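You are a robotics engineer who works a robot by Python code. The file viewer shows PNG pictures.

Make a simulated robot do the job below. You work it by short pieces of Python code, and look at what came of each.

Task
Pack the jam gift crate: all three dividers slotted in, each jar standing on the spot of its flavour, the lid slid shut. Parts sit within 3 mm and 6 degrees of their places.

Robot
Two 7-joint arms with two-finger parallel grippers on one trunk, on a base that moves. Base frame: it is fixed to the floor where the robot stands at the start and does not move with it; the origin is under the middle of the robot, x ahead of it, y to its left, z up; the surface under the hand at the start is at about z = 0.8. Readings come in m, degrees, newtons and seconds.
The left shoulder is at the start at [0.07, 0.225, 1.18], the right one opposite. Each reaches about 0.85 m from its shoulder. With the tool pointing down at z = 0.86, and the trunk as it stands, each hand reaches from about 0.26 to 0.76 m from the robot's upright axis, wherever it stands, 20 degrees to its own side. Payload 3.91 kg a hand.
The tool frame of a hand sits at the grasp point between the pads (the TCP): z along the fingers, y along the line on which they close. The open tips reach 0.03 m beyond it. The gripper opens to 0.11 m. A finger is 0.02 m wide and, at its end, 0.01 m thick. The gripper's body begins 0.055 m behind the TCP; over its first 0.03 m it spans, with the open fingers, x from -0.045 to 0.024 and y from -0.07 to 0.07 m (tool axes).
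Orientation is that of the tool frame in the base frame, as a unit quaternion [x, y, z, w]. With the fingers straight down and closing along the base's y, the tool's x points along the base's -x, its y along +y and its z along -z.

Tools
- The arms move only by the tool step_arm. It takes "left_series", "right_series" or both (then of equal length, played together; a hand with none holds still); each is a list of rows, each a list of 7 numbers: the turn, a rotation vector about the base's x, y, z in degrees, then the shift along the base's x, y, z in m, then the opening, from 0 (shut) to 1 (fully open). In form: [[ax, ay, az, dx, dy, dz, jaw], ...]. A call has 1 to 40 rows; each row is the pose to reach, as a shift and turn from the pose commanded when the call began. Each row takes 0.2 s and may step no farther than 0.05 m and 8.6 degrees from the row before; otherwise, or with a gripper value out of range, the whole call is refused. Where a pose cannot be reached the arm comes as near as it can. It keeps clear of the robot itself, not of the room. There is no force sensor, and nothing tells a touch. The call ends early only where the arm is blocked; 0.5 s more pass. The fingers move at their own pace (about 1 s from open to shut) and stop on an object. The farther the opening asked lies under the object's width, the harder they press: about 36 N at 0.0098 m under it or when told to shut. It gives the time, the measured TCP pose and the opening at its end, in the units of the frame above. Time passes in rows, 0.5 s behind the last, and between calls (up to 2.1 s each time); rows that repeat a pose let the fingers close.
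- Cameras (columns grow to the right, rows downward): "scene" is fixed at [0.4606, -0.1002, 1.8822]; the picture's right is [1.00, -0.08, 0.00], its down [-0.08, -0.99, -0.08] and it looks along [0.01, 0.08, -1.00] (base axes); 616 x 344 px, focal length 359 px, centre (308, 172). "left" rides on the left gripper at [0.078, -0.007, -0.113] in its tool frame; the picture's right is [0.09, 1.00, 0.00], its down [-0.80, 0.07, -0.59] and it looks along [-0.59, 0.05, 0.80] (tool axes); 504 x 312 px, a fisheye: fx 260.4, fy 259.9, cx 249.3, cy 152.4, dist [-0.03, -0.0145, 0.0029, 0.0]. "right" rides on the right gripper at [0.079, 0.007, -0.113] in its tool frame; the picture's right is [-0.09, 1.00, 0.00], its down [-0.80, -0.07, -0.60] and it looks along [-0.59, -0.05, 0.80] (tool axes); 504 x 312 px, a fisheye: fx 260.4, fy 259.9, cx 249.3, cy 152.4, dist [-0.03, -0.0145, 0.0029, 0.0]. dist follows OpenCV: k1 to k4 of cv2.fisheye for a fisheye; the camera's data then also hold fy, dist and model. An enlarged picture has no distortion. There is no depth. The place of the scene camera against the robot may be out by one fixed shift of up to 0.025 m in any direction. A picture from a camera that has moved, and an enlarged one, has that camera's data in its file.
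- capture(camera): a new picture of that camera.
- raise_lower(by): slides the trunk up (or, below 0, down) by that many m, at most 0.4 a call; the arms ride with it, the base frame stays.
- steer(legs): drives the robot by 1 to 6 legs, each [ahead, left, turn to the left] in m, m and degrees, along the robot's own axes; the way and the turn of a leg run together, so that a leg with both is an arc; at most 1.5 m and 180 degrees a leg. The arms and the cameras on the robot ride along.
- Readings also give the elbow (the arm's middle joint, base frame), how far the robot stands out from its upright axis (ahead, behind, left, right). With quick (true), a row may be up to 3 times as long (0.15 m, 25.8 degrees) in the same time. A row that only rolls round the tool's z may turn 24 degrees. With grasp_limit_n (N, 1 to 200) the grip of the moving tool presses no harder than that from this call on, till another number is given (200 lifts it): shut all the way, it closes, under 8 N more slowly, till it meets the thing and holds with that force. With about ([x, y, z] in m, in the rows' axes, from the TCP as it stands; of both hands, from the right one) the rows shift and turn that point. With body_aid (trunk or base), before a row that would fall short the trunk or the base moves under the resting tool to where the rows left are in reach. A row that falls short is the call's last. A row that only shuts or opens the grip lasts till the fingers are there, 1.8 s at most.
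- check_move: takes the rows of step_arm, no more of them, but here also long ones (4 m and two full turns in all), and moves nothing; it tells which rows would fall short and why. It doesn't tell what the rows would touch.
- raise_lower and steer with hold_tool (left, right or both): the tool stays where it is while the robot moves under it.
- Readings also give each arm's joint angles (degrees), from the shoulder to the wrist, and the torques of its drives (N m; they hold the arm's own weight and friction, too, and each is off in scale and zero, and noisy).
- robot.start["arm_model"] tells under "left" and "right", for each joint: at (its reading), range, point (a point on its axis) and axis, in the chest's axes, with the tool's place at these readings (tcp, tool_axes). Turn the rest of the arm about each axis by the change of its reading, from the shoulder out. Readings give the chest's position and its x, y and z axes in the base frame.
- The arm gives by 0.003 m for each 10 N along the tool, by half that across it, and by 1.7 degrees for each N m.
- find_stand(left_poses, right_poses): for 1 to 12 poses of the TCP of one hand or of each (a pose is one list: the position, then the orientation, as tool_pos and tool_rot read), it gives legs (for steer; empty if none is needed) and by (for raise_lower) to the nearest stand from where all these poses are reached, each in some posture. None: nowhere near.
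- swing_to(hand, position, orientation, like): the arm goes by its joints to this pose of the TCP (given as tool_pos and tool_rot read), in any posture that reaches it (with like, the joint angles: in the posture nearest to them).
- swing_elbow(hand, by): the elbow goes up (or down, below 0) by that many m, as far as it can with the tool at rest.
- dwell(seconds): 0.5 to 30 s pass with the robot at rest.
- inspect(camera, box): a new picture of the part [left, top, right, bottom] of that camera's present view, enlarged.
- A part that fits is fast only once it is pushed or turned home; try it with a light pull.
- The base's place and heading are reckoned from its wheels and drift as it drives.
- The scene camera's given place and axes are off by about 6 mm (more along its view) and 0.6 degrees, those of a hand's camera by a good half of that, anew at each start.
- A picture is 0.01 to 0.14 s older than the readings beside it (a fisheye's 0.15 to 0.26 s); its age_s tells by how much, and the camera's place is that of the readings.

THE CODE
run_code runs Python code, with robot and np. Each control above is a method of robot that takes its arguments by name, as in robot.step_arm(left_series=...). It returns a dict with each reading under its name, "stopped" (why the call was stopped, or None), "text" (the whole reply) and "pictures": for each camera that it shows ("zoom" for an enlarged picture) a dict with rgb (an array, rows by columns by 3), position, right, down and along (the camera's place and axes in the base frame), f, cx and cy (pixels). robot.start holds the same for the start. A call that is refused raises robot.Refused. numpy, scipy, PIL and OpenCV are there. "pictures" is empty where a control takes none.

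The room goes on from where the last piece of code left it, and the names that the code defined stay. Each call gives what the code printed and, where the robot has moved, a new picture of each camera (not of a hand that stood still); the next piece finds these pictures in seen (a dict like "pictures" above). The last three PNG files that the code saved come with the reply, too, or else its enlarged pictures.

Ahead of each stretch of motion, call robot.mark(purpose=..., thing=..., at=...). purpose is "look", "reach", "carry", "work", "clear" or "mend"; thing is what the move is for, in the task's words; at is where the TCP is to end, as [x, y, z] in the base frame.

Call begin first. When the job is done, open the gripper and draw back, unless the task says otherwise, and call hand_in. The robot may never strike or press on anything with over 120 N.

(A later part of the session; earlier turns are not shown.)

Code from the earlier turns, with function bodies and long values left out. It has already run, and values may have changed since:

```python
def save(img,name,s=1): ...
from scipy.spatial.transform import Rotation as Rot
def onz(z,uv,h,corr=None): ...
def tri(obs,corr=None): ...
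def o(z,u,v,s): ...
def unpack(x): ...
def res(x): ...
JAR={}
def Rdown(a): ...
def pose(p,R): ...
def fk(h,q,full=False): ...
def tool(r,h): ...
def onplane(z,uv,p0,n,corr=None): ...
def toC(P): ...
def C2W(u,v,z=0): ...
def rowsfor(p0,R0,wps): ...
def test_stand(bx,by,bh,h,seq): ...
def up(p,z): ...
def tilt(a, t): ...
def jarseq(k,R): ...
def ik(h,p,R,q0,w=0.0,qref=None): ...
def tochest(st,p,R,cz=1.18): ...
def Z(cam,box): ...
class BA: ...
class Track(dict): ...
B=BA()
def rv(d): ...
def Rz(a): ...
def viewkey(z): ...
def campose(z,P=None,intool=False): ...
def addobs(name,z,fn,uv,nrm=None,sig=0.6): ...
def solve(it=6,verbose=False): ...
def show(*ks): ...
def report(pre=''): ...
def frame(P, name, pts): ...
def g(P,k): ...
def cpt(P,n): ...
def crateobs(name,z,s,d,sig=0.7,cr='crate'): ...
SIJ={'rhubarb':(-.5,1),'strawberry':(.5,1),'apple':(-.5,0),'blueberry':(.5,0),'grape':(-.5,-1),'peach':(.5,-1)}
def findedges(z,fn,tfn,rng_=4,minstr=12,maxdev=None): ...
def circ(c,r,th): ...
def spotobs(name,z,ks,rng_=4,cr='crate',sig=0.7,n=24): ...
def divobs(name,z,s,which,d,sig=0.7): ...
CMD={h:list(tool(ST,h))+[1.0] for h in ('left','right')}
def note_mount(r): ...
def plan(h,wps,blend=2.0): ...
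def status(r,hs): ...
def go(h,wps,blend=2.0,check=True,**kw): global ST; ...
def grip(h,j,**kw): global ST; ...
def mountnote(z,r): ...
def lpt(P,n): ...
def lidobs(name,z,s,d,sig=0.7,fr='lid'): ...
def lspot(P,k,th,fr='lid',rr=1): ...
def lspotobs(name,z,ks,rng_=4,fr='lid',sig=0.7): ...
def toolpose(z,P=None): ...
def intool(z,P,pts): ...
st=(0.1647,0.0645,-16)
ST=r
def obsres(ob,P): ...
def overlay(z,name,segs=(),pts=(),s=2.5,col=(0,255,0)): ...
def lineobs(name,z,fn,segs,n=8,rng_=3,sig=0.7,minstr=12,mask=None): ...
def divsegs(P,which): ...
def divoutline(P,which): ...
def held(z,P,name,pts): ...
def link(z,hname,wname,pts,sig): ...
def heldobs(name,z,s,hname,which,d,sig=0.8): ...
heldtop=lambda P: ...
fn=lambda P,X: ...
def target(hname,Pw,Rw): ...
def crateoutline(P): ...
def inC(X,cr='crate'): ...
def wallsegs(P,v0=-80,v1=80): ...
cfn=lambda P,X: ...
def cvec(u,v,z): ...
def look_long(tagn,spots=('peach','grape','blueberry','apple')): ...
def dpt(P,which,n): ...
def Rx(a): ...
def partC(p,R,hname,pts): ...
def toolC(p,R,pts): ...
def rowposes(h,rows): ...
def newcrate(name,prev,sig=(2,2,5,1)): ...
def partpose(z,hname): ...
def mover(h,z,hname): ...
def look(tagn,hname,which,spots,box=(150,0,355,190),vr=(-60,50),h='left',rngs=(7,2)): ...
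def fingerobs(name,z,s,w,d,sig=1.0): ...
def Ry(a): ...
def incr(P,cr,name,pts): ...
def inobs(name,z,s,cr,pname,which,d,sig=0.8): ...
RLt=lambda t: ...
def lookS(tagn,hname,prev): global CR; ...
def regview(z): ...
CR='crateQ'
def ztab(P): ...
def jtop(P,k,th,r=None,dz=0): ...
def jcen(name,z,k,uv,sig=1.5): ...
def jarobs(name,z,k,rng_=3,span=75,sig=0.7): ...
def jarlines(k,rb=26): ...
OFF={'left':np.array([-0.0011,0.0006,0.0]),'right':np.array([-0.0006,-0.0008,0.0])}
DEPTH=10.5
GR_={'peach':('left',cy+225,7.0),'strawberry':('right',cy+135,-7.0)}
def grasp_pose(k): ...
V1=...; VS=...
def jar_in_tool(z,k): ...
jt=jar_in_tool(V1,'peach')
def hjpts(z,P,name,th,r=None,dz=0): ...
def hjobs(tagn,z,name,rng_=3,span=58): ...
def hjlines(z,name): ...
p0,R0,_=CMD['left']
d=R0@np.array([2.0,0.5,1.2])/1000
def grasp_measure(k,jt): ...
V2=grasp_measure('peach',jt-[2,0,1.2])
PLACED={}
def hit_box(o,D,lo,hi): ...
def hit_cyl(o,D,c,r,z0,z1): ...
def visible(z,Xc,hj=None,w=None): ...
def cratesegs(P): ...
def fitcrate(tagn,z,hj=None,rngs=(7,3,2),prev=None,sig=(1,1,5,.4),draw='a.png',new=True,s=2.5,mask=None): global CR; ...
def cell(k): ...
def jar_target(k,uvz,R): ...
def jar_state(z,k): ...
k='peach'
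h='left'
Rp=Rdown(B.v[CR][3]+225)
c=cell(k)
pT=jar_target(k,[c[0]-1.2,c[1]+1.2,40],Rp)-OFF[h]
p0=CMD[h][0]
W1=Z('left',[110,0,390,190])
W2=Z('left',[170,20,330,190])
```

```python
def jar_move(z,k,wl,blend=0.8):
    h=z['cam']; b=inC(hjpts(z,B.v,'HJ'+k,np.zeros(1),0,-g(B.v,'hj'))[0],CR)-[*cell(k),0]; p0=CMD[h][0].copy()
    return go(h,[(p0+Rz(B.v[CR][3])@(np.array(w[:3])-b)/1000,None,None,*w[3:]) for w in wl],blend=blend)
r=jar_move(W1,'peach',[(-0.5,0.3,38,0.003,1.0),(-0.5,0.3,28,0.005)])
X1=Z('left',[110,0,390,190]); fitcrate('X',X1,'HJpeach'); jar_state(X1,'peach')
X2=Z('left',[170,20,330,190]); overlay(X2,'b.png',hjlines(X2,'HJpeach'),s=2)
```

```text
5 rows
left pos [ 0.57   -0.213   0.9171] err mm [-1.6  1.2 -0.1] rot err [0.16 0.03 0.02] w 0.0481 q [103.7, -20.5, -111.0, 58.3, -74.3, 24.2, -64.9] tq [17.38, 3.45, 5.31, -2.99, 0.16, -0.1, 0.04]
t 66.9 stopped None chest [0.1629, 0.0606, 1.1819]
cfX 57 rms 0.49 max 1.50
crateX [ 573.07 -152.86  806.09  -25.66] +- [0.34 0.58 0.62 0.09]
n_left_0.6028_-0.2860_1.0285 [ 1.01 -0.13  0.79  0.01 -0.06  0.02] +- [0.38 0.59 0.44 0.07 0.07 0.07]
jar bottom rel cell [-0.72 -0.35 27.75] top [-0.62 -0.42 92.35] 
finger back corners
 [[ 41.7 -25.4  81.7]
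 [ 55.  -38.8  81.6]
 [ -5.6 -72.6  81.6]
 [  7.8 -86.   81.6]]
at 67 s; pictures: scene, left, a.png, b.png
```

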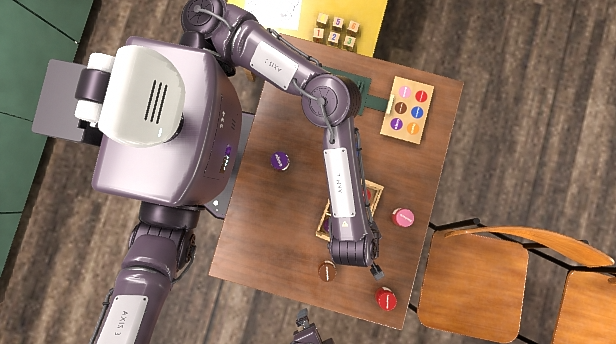

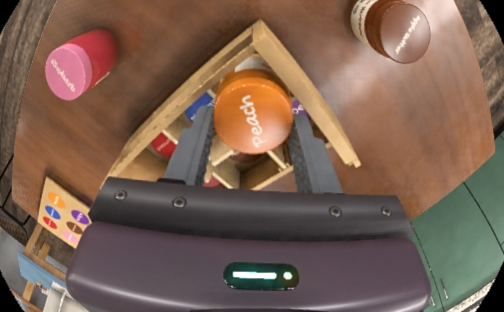

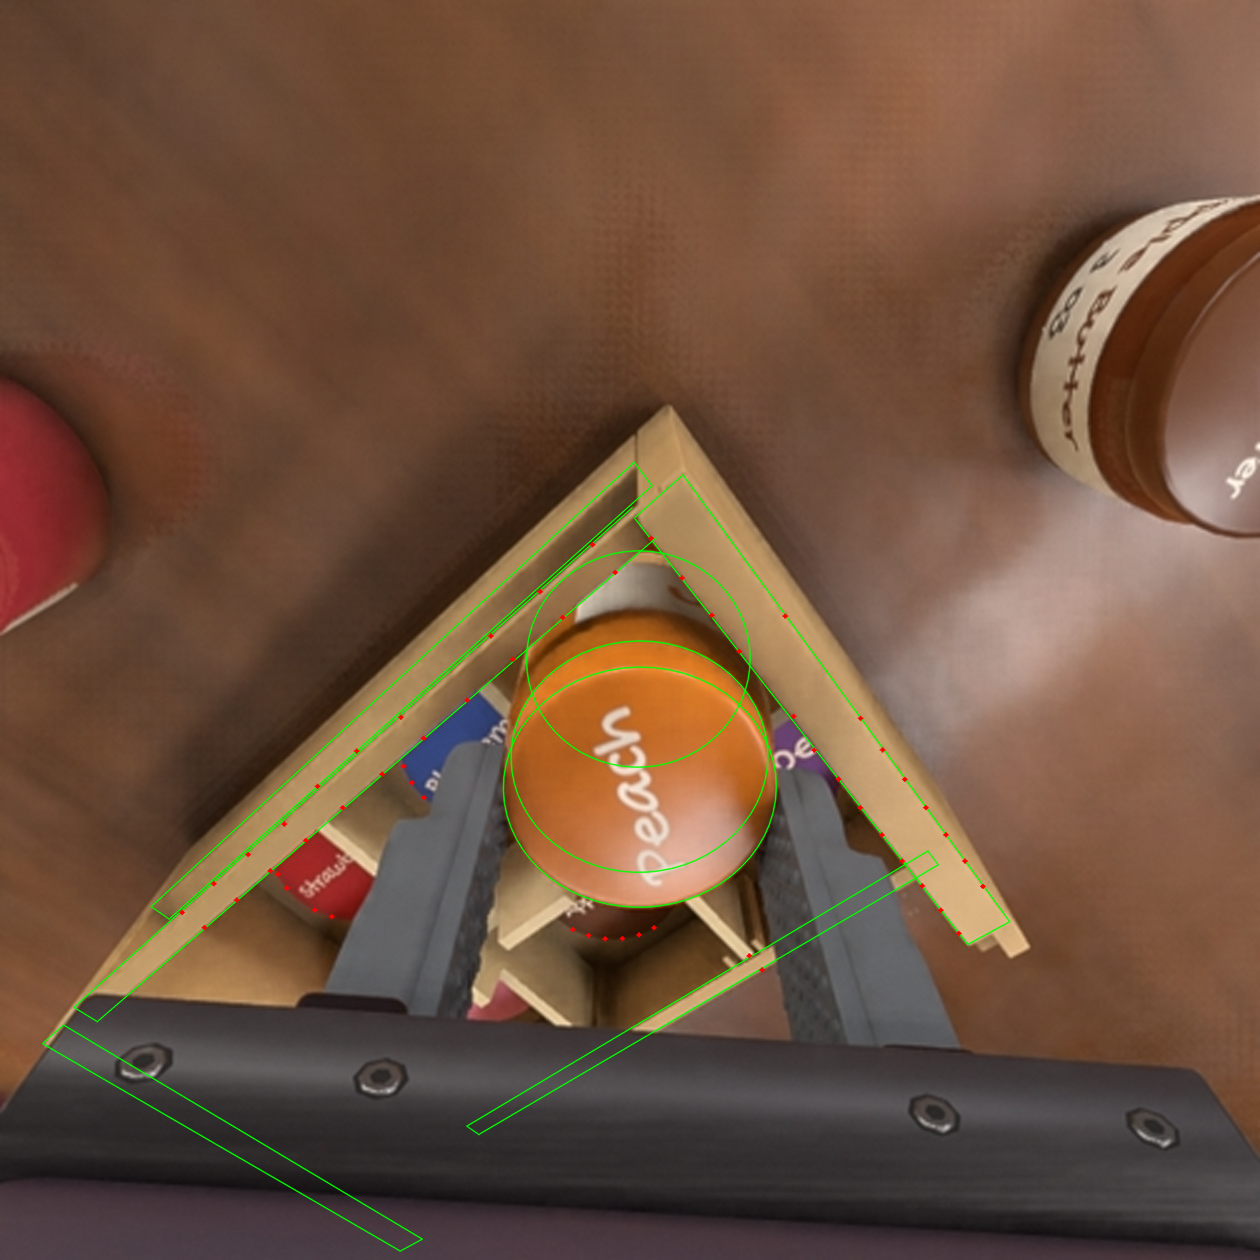

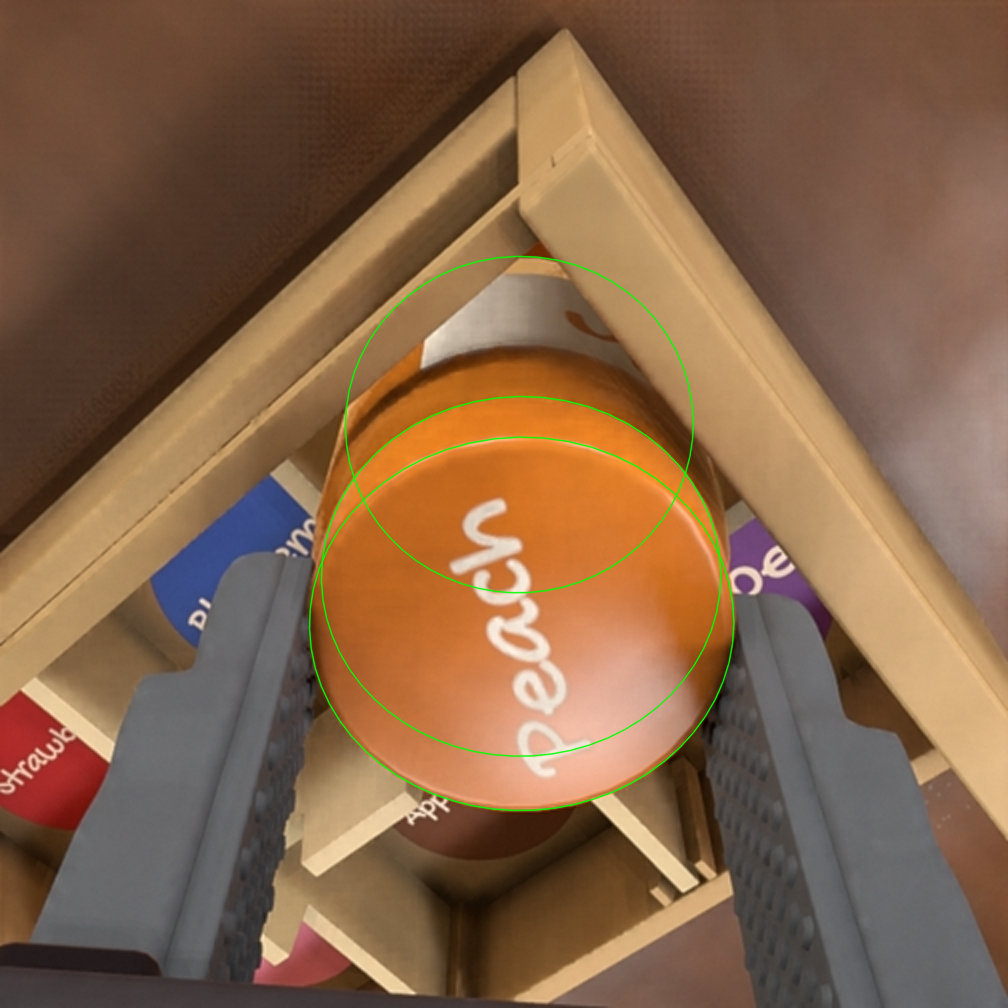

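```python
r=jar_move(X1,'peach',[(-0.5,0.5,22,0.004),(-0.5,0.5,5,0.008),(-0.5,0.5,0,0.004)])
Y1=Z('left',[110,0,390,190]); fitcrate('Y',Y1,'HJpeach'); jar_state(Y1,'peach')
Y2=Z('left',[170,20,330,190]); overlay(Y2,'b.png',hjlines(Y2,'HJpeach'),s=2)
```

```text
6 rows
left pos [ 0.5722 -0.2124  0.8902] err mm [0.1 1.1 0.8] rot err [ 0.09 -0.07  0.02] w 0.0481 q [99.9, -20.7, -111.4, 56.8, -73.7, 21.1, -65.9] tq [17.7, 2.61, 5.02, -2.49, 0.09, -0.17, 0.07]
t 68.6 stopped None chest [0.1637, 0.0605, 1.1786]
cfY 47 rms 0.64 max 1.65
crateY [ 572.96 -152.79  806.17  -25.54] +- [0.34 0.58 0.61 0.08]
n_left_0.6030_-0.2851_1.0011 [ 1.88 -0.92  0.77 -0.04 -0.07 -0.07] +- [0.38 0.59 0.65 0.08 0.08 0.07]
jar bottom rel cell [ 0.26 -0.36  0.2 ] top [ 0.28 -0.31 64.79] 
finger back corners
 [[ 42.6 -25.3  54. ]
 [ 56.  -38.7  54. ]
 [ -4.7 -72.4  54. ]
 [  8.6 -85.9  54. ]]
at 69 s; pictures: scene, left, a.png, b.png
```

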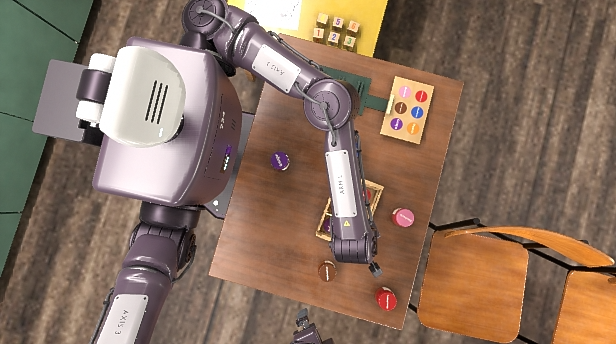

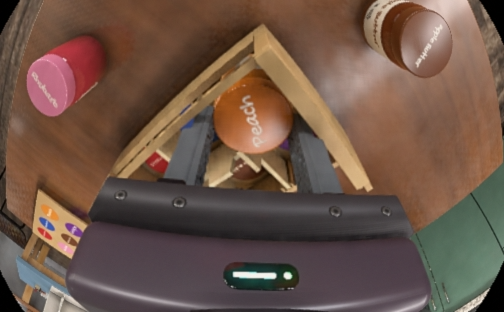

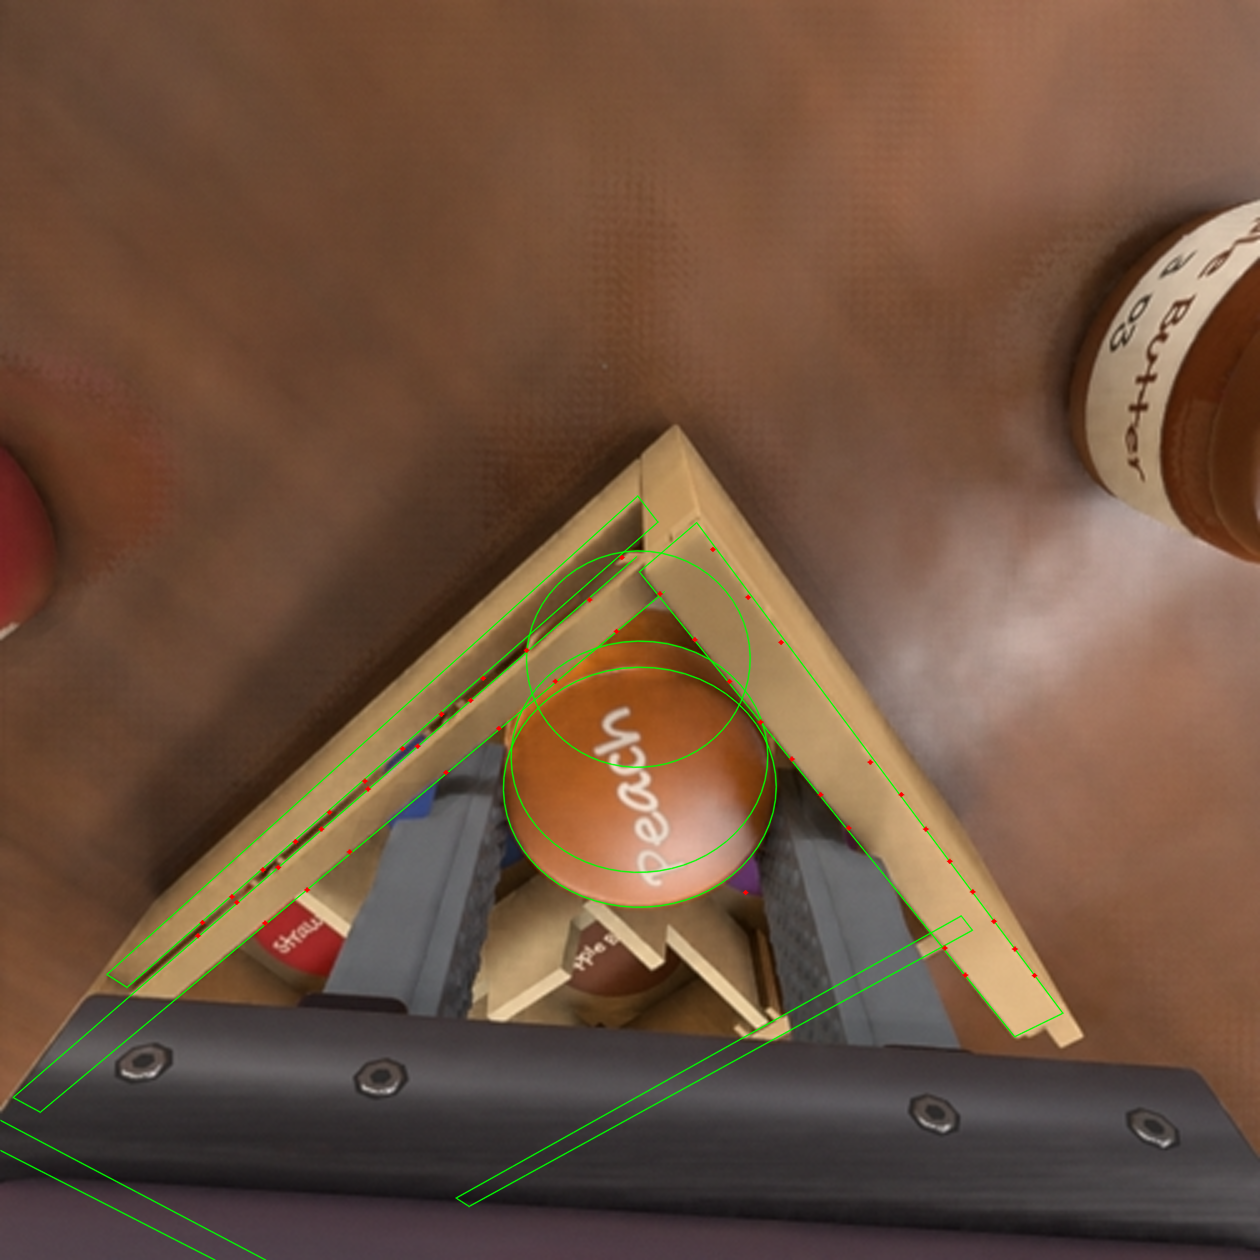

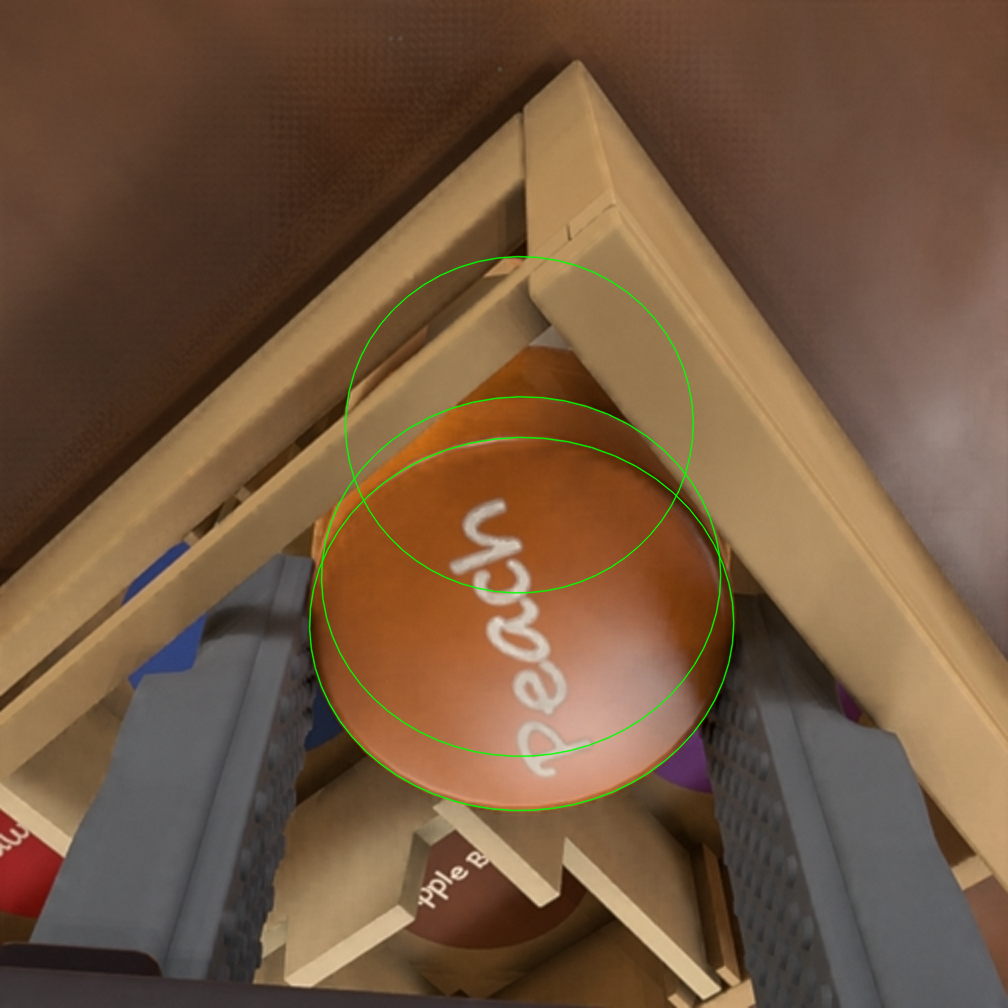

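```python
PLACED['peach']=cell('peach')+[0.3,-0.3]
cy=-25.55
GR_.update({'grape':('left',cy+210,4.0),'blueberry':('left',cy+240,0.0),'apple':('right',cy+135,0.0),'rhubarb':('right',cy+150,-4.0),'strawberry':('right',cy+135,-7.0)})
robot.mark(purpose='clear',thing='peach jar',at=[float(v) for v in CMD['left'][0]+[0,0,0.06]])
r=grip('left',0.468)
p0,R0,_=CMD['left']; ax=R0[:,0]
pg,Rg=grasp_pose('grape'); pg=pg-OFF['left']+[0,-0.0012,-0.0005]
robot.mark(purpose='reach',thing='grape jar',at=[float(v) for v in pg])
wps=[(p0-0.003*ax+[0,0,0.006],None,None,0.005),(p0-0.005*ax+[0,0,0.03],None,None,0.015),(p0-0.012*ax+[0,0,0.06],None,None,0.025),(pg+[0.012,-0.012,0.058],Rg,0.68,0.04),(pg+[0,0,0.03],None,None,0.025),(pg,None,None,0.018)]
r=go('left',wps,blend=1.5)
def at_jar(k):
    h=GR_[k][0]; z=Z(h,[150,20,350,190]); regview(z)
    for rep in (8,3,2): jarobs('jat'+k,z,k,rep,span=100); solve(2)
    report('jat'+k); jt=jar_in_tool(z,k); print('jar in tool',jt,'want',GR_[k][2],g(B.v,'fz')-DEPTH+0.4); overlay(z,'a.png',jarlines(k),s=2); return z,jt
if r:
    Vg,jt=at_jar('grape'); SS=Z('scene',[300,165,400,265]); save(SS,'b.png',2.2)
```

```text
left pos [ 0.5727 -0.2125  0.89  ] err mm [0.6 1.  0.6] rot err [0.16 0.03 0.02] w 0.0512 q [99.9, -20.9, -111.5, 56.5, -73.7, 21.3, -66.0] tq [17.14, 1.37, 4.8, -2.79, 0.03, 0.07, -0.03]
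t 69.3 stopped None chest [0.1638, 0.0607, 1.1785]
16 rows
left pos [0.3845 0.0122 0.8842] err mm [-0.3  1.   0.2] rot err [-0.08 -0.08  0.09] w 0.0752 q [107.7, 6.4, -108.4, 134.6, -66.1, 1.4, -34.0] tq [10.89, 1.58, 5.04, -0.03, 0.2, 0.05, 0.0]
t 73.0 stopped None chest [0.1634, 0.0629, 1.1801]
jatgrape 20 rms 0.68 max 1.43
jar in tool [ 4.8826  0.4413 18.8479] want 4.0 19.23101358192398
at 73 s; pictures: scene, left, a.png, b.png
```

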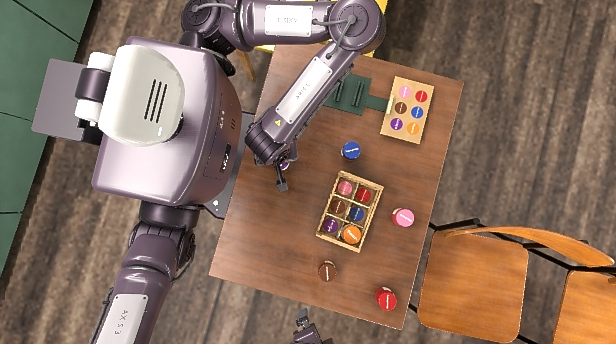

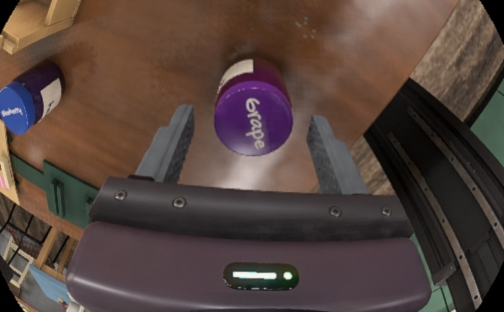

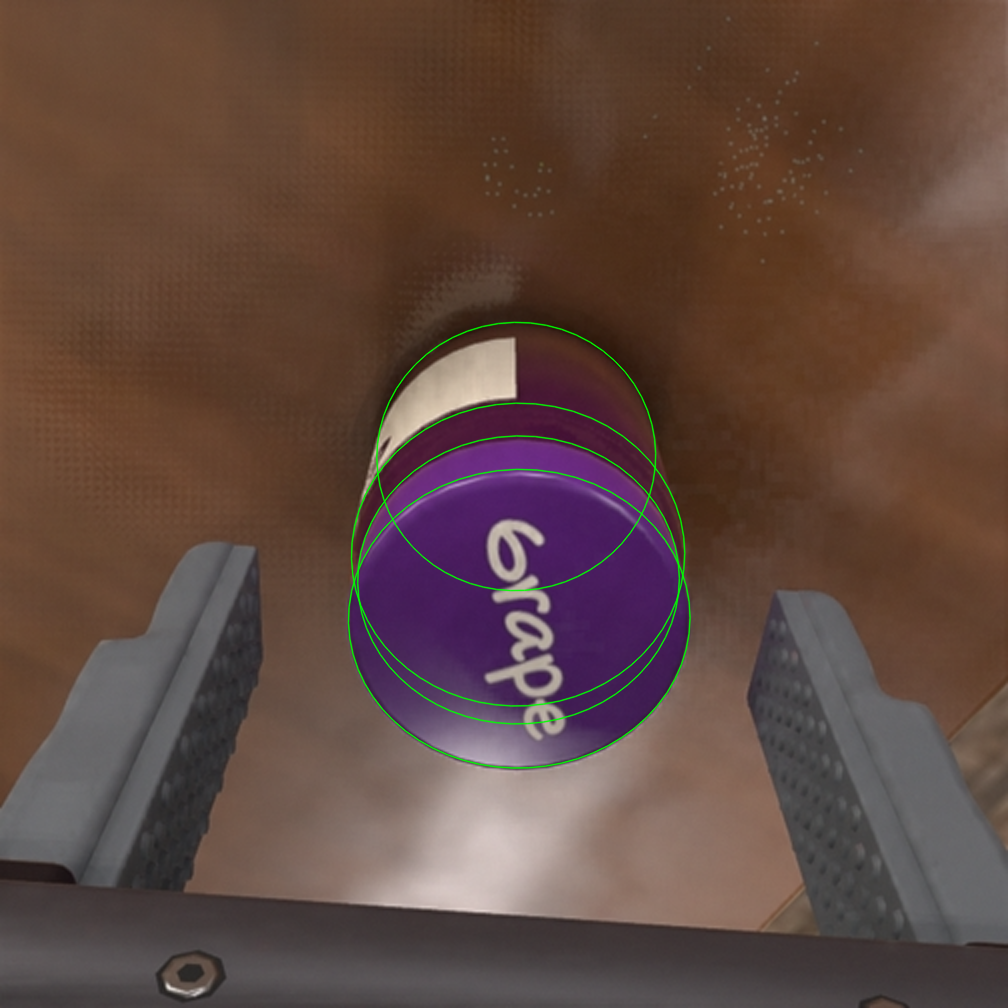

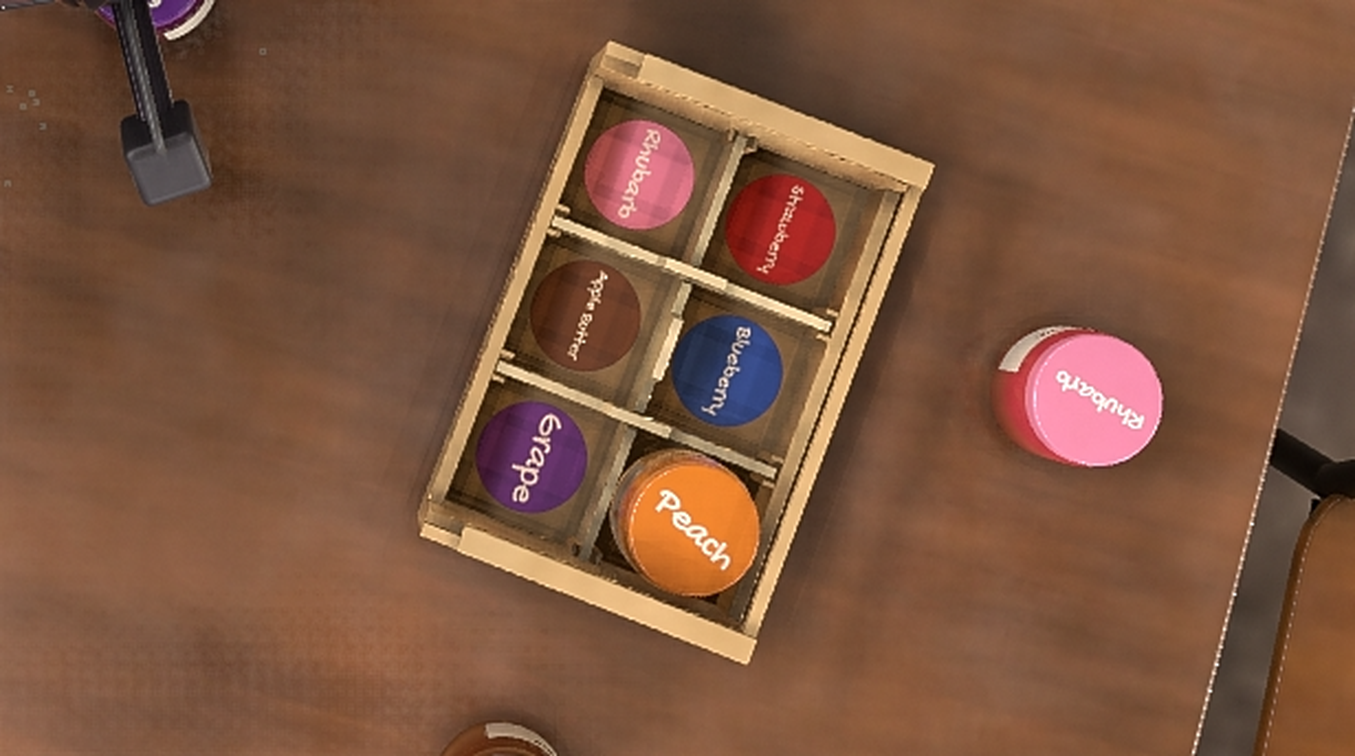

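```python
r=grip('left',0.0); Vg2=grasp_measure('grape',jt)
def carry(k,inw,bias=(0,0,0),lift=0.105,zh=40,mid=None):
    h,a,xs=GR_[k]; Rp=Rdown(a); c=cell(k); inw=np.array(inw,float)
    pT=jar_target(k,[*(c+0.6*inw),zh],Rp)-OFF[h]+bias; p0=CMD[h][0]; d=(pT-p0)[:2]; d=np.r_[d/np.linalg.norm(d),0]
    robot.mark(purpose='carry',thing=k+' jar' if k!='apple' else 'apple butter jar',at=[float(v) for v in jar_target(k,[*c,0],Rp)])
    wps=[(p0+[0,0,0.055],None,None,0.025),(p0+0.015*d+[0,0,lift+0.004],None,None,0.03),(pT+cvec(*(3*inw),103-zh),Rp,None,0.035),(pT+cvec(*(2*inw),75-zh),None,None,0.016),(pT,None,None,0.013)]
    return go(h,wps,blend=1.6)
r=carry('grape',(-1,1),bias=(-0.0005,-0.0003,0))
Wg=Z('left',[110,0,390,190]); fitcrate('Wg',Wg,'HJgrape'); jar_state(Wg,'grape')
z=Z('left',[170,20,330,190]); overlay(z,'b.png',hjlines(z,'HJgrape'),s=2)
```

```text
left pos [0.3842 0.0122 0.8845] err mm [-0.6  1.   0.5] rot err [0.08 0.08 0.09] w 0.0478 q [107.7, 6.3, -108.3, 134.5, -66.2, 1.6, -34.0] tq [11.45, 0.73, 5.02, 0.19, 0.12, -0.04, 0.06]
t 74.4 stopped None chest [0.1636, 0.0632, 1.1801]
HJgrape [ 4.97  0.03 18.97 -0.07  0.08] +- [0.58 0.13 0.62 0.29 0.3 ]
hjgrape 24 rms 0.80 max 1.65
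17 rows
left pos [ 0.52  -0.188  0.93 ] err mm [0.1 1.2 0.2] rot err [-0.08 -0.08  0.09] w 0.0478 q [113.6, -15.8, -112.7, 79.4, -64.8, 27.3, -62.9] tq [15.77, 4.34, 6.2, -3.93, 0.11, -0.01, 0.03]
t 78.2 stopped None chest [0.1648, 0.0609, 1.1794]
cfWg 86 rms 0.56 max 1.62
crateWg [ 573.15 -152.38  806.25  -25.6 ] +- [0.34 0.58 0.57 0.08]
n_left_0.5321_-0.2663_1.0420 [ 1.95 -1.26  0.95 -0.02 -0.04 -0.03] +- [0.36 0.59 0.39 0.07 0.07 0.07]
jar bottom rel cell [ 1.5  -0.53 40.66] top [  1.58  -0.37 105.26] 
finger back corners
 [[ -6.9 -31.3  94.9]
 [  2.6 -47.7  94.9]
 [-64.5 -64.6  95. ]
 [-55.  -81.   95. ]]
at 78 s; pictures: scene, left, a.png, b.png
```

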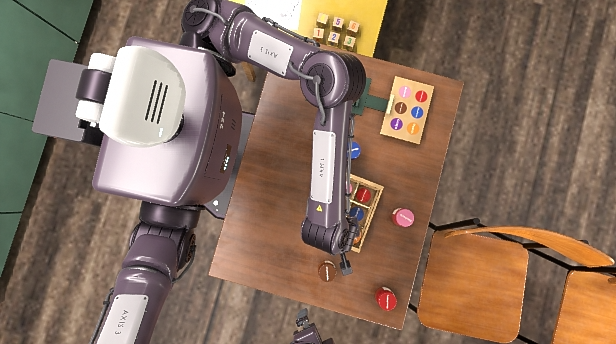

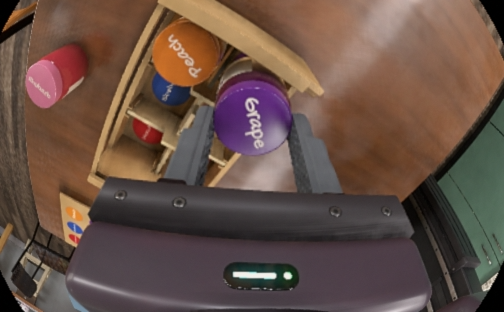

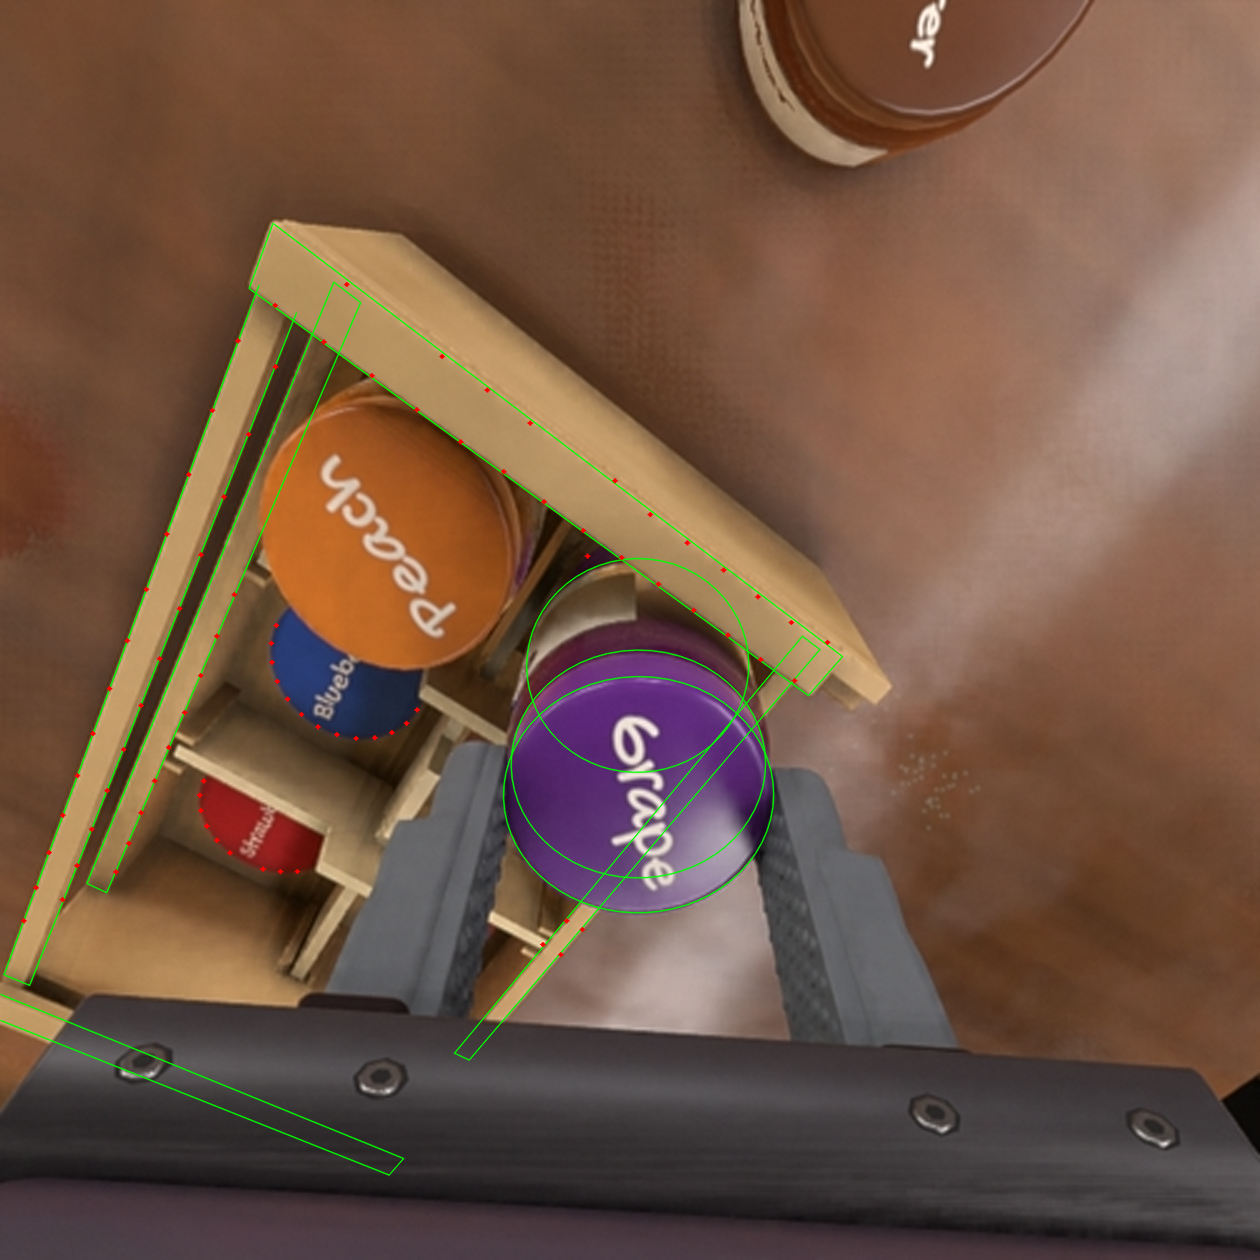

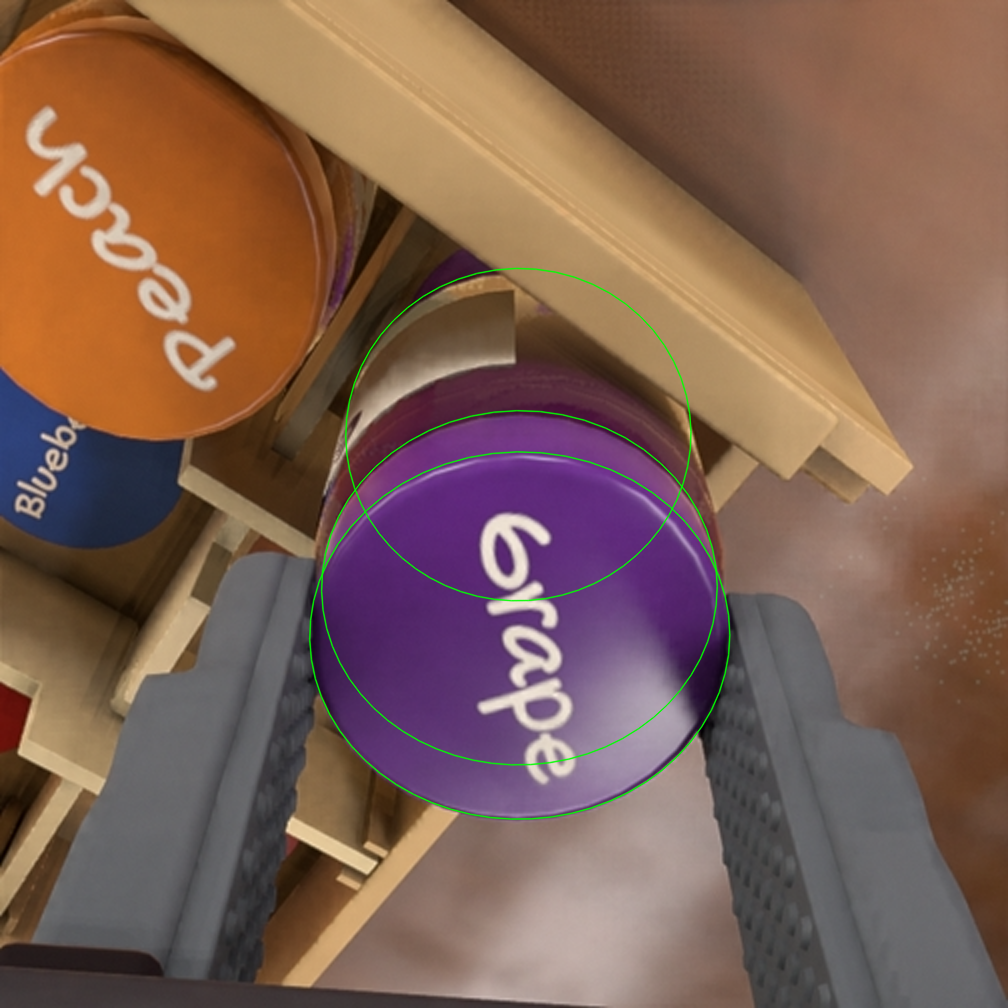

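```python
r=jar_move(Wg,'grape',[(-0.3,0.0,38,0.003,0.8),(-0.3,0,28,0.006),(-0.3,0,5,0.009),(-0.3,0,0,0.004)])
Yg=Z('left',[110,0,390,190]); fitcrate('Yg',Yg,'HJgrape'); jar_state(Yg,'grape')
```

```text
8 rows
left pos [ 0.5169 -0.1882  0.8919] err mm [-1.6 -0.2  2.7] rot err [-0.24 -0.09  0.17] w 0.0478 q [109.2, -16.7, -115.6, 78.9, -62.1, 23.6, -62.3] tq [13.1, 2.69, 4.43, -2.4, -0.07, 0.19, 0.0]
t 80.1 stopped None chest [0.1643, 0.0613, 1.1796]
cfYg 68 rms 0.71 max 1.83
crateYg [ 573.41 -151.93  806.29  -25.6 ] +- [0.34 0.58 0.56 0.08]
n_left_0.5298_-0.2645_1.0042 [ 1.5  -1.09  0.12  0.03  0.01 -0.02] +- [0.36 0.58 0.36 0.07 0.07 0.07]
jar bottom rel cell [-1.57 -0.93  1.77] top [-1.54 -0.62 66.36] 
finger back corners
 [[-10.  -31.6  55.9]
 [ -0.5 -48.   56. ]
 [-67.7 -64.8  56. ]
 [-58.2 -81.3  56.1]]
at 80 s; pictures: scene, left, a.png
```

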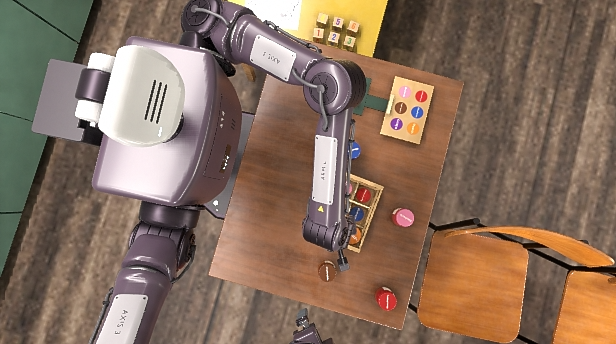

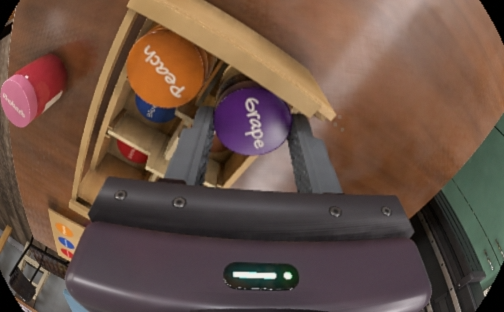

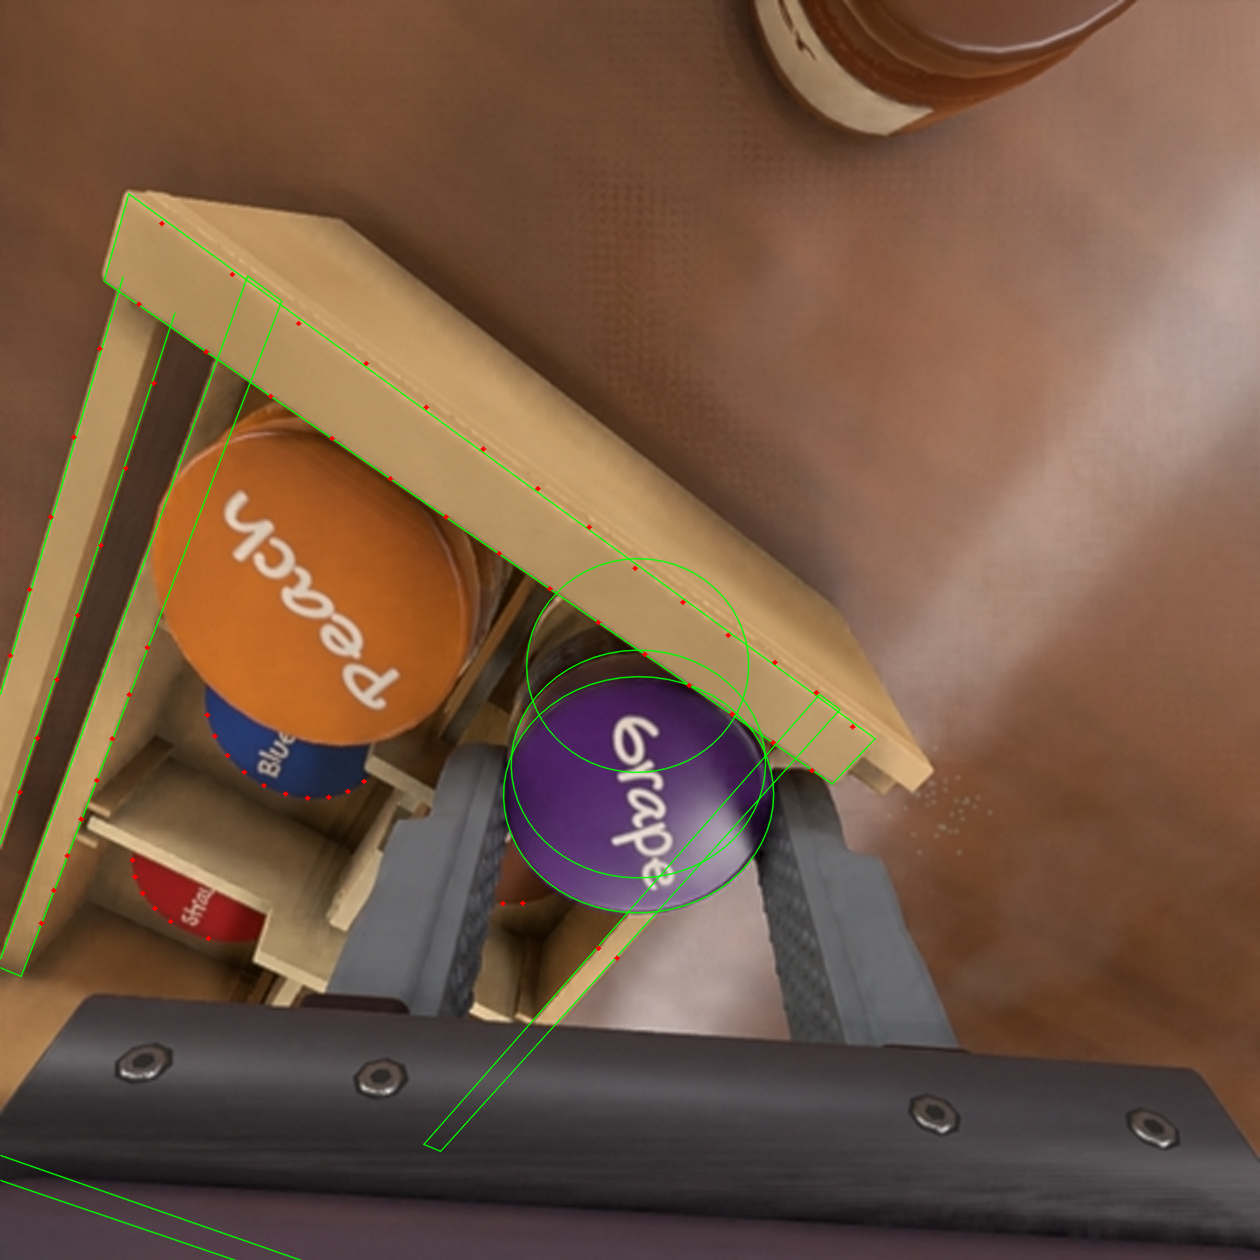

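```python
PLACED['grape']=cell('grape')+[-1.4,-0.8]
robot.mark(purpose='clear',thing='grape jar',at=[0.575,0.13,0.97])
r=grip('left',0.485)
p0,R0,_=CMD['left']; ax=R0[:,0]
wps=[(p0-0.002*ax+[0,0,0.03],None,None,0.015),(p0-0.010*ax+[0,0,0.07],None,None,0.03),([0.575,0.13,0.97],Rdown(GR_['blueberry'][1]),0.68,0.045)]
r=go('left',wps,blend=1.6)
pg,Rg=grasp_pose('apple'); pw=pg+[0,0,0.055]
q,e=ik('right',*tochest(st,pw,Rg),np.array([125,56,-128,113,-75,15,107.])); print(q,e)
SS=Z('scene',[300,165,400,265]); save(SS,'b.png',2.2)
```

```text
left pos [ 0.5184 -0.1868  0.8889] err mm [-0.1  1.2 -0.3] rot err [0.08 0.08 0.01] w 0.054 q [108.9, -16.8, -115.8, 78.7, -62.0, 23.5, -62.4] tq [15.74, 3.06, 5.55, -3.25, 0.07, 0.03, -0.01]
t 81.2 stopped None chest [0.1647, 0.0609, 1.1794]
13 rows
left pos [0.574  0.1338 0.9694] err mm [-1.   3.8 -0.6] rot err [ 0.    0.   -0.14] w 0.0749 q [125.4, 47.3, -118.3, 128.1, -74.6, 17.4, -52.6] tq [12.33, -2.88, 6.1, -2.41, -0.02, 0.02, 0.05]
t 84.3 stopped None chest [0.1639, 0.0622, 1.1797]
[ 123.649    57.9574 -126.9954  115.721   -75.7958   12.3092  108.1635] 0.0012690179926904516
at 84 s; pictures: scene, left, b.png
```

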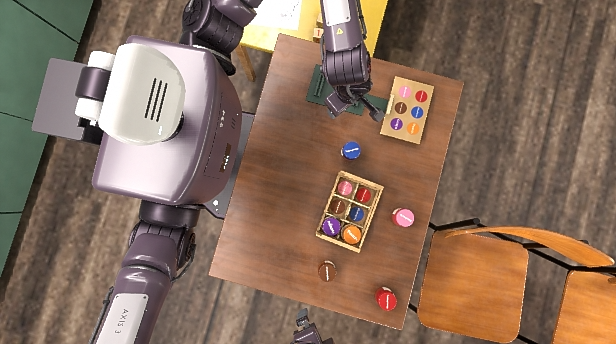

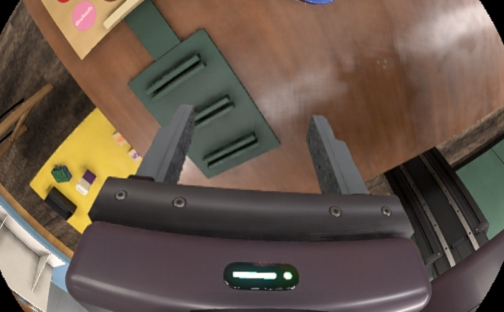

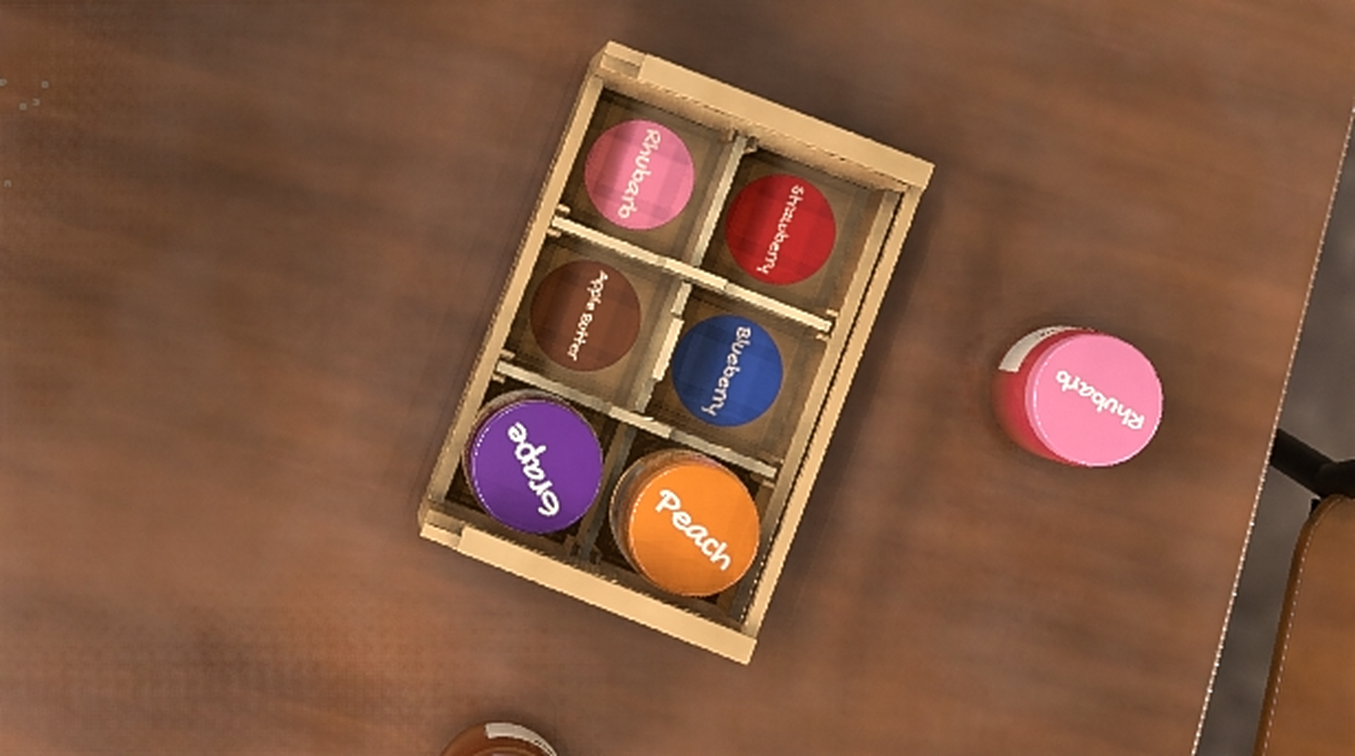

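```python
qn=np.array(ST['right_joint angles'])
for pw in ([0.496,-0.319,0.99],[0.50,-0.32,1.01],[0.496,-0.319,0.97]):
    q,e=ik('right',*tochest(st,pw,Rg),np.array([125,56,-128,113,-75,15,107.])); print(pw,np.round(q),round(e,2))
    for s_ in np.linspace(0,1,9):
        p,R,pts,_=fk('right',qn+(q-qn)*s_,True); w=lambda x:Rz(st[2])@x+[st[0],st[1],1.18]
        print('   ',np.round(w(p),3),'tilt',round(np.degrees(np.arccos(-R[2,2]))),'elbow',np.round(w(pts[3]),2))
```

```text
[0.496, -0.319, 0.99] [ 135.   56. -131.  116.  -78.   20.  108.] 0.0
code60:7: RuntimeWarning: invalid value encountered in arccos
  print('   ',np.round(w(p),3),'tilt',round(np.degrees(np.arccos(-R[2,2]))),'elbow',np.round(w(pts[3]),2))
Traceback (most recent call last):
  File "code60", line 7, in <module>
    print('   ',np.round(w(p),3),'tilt',round(np.degrees(np.arccos(-R[2,2]))),'elbow',np.round(w(pts[3]),2))
                                        ~~~~~^^^^^^^^^^^^^^^^^^^^^^^^^^^^^^^^
ValueError: cannot convert float NaN to integer
at 84 s; pictures: none, as the robot has not moved
```

```python
for pw in ([0.496,-0.319,0.99],[0.50,-0.32,1.02]):
    q,e=ik('right',*tochest(st,pw,Rg),np.array([125,56,-128,113,-75,15,107.])); print(pw,np.round(q),round(e,2))
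    for s_ in np.linspace(0,1,9):
        p,R,pts,_=fk('right',qn+(q-qn)*s_,True); w=lambda x:Rz(st[2])@x+[st[0],st[1],1.18]
        print('   ',np.round(w(p),3),'tilt',round(np.degrees(np.arccos(np.clip(-R[2,2],-1,1)))),'elbow',np.round(w(pts[3]),2))
```

```text
[0.496, -0.319, 0.99] [ 135.   56. -131.  116.  -78.   20.  108.] 0.0
    [ 0.446 -0.418  1.083] tilt 0 elbow [ 0.15 -0.38  1.4 ]
    [ 0.404 -0.458  1.071] tilt 9 elbow [ 0.08 -0.4   1.36]
    [ 0.388 -0.458  1.035] tilt 19 elbow [ 0.05 -0.42  1.3 ]
    [ 0.402 -0.427  0.997] tilt 27 elbow [ 0.05 -0.44  1.24]
    [ 0.434 -0.376  0.972] tilt 32 elbow [ 0.08 -0.46  1.2 ]
    [ 0.464 -0.323  0.963] tilt 33 elbow [ 0.12 -0.47  1.18]
    [ 0.483 -0.287  0.963] tilt 27 elbow [ 0.18 -0.47  1.19]
    [ 0.492 -0.283  0.969] tilt 16 elbow [ 0.22 -0.46  1.24]
    [ 0.493 -0.318  0.99 ] tilt 0 elbow [ 0.23 -0.44  1.3 ]
[0.5, -0.32, 1.02] [ 141.   53. -133.  115.  -79.   25.  108.] 0.0
    [ 0.446 -0.418  1.083] tilt 0 elbow [ 0.15 -0.38  1.4 ]
    [ 0.404 -0.457  1.073] tilt 10 elbow [ 0.08 -0.4   1.35]
    [ 0.391 -0.455  1.039] tilt 20 elbow [ 0.05 -0.42  1.29]
    [ 0.408 -0.42   1.004] tilt 30 elbow [ 0.05 -0.44  1.23]
    [ 0.442 -0.368  0.984] tilt 35 elbow [ 0.08 -0.46  1.19]
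    [ 0.472 -0.314  0.98 ] tilt 35 elbow [ 0.13 -0.47  1.18]
    [ 0.49  -0.279  0.983] tilt 29 elbow [ 0.18 -0.47  1.2 ]
    [ 0.498 -0.279  0.994] tilt 16 elbow [ 0.22 -0.46  1.25]
    [ 0.497 -0.319  1.02 ] tilt 0 elbow [ 0.23 -0.43  1.32]
at 84 s; pictures: none, as the robot has not moved
```

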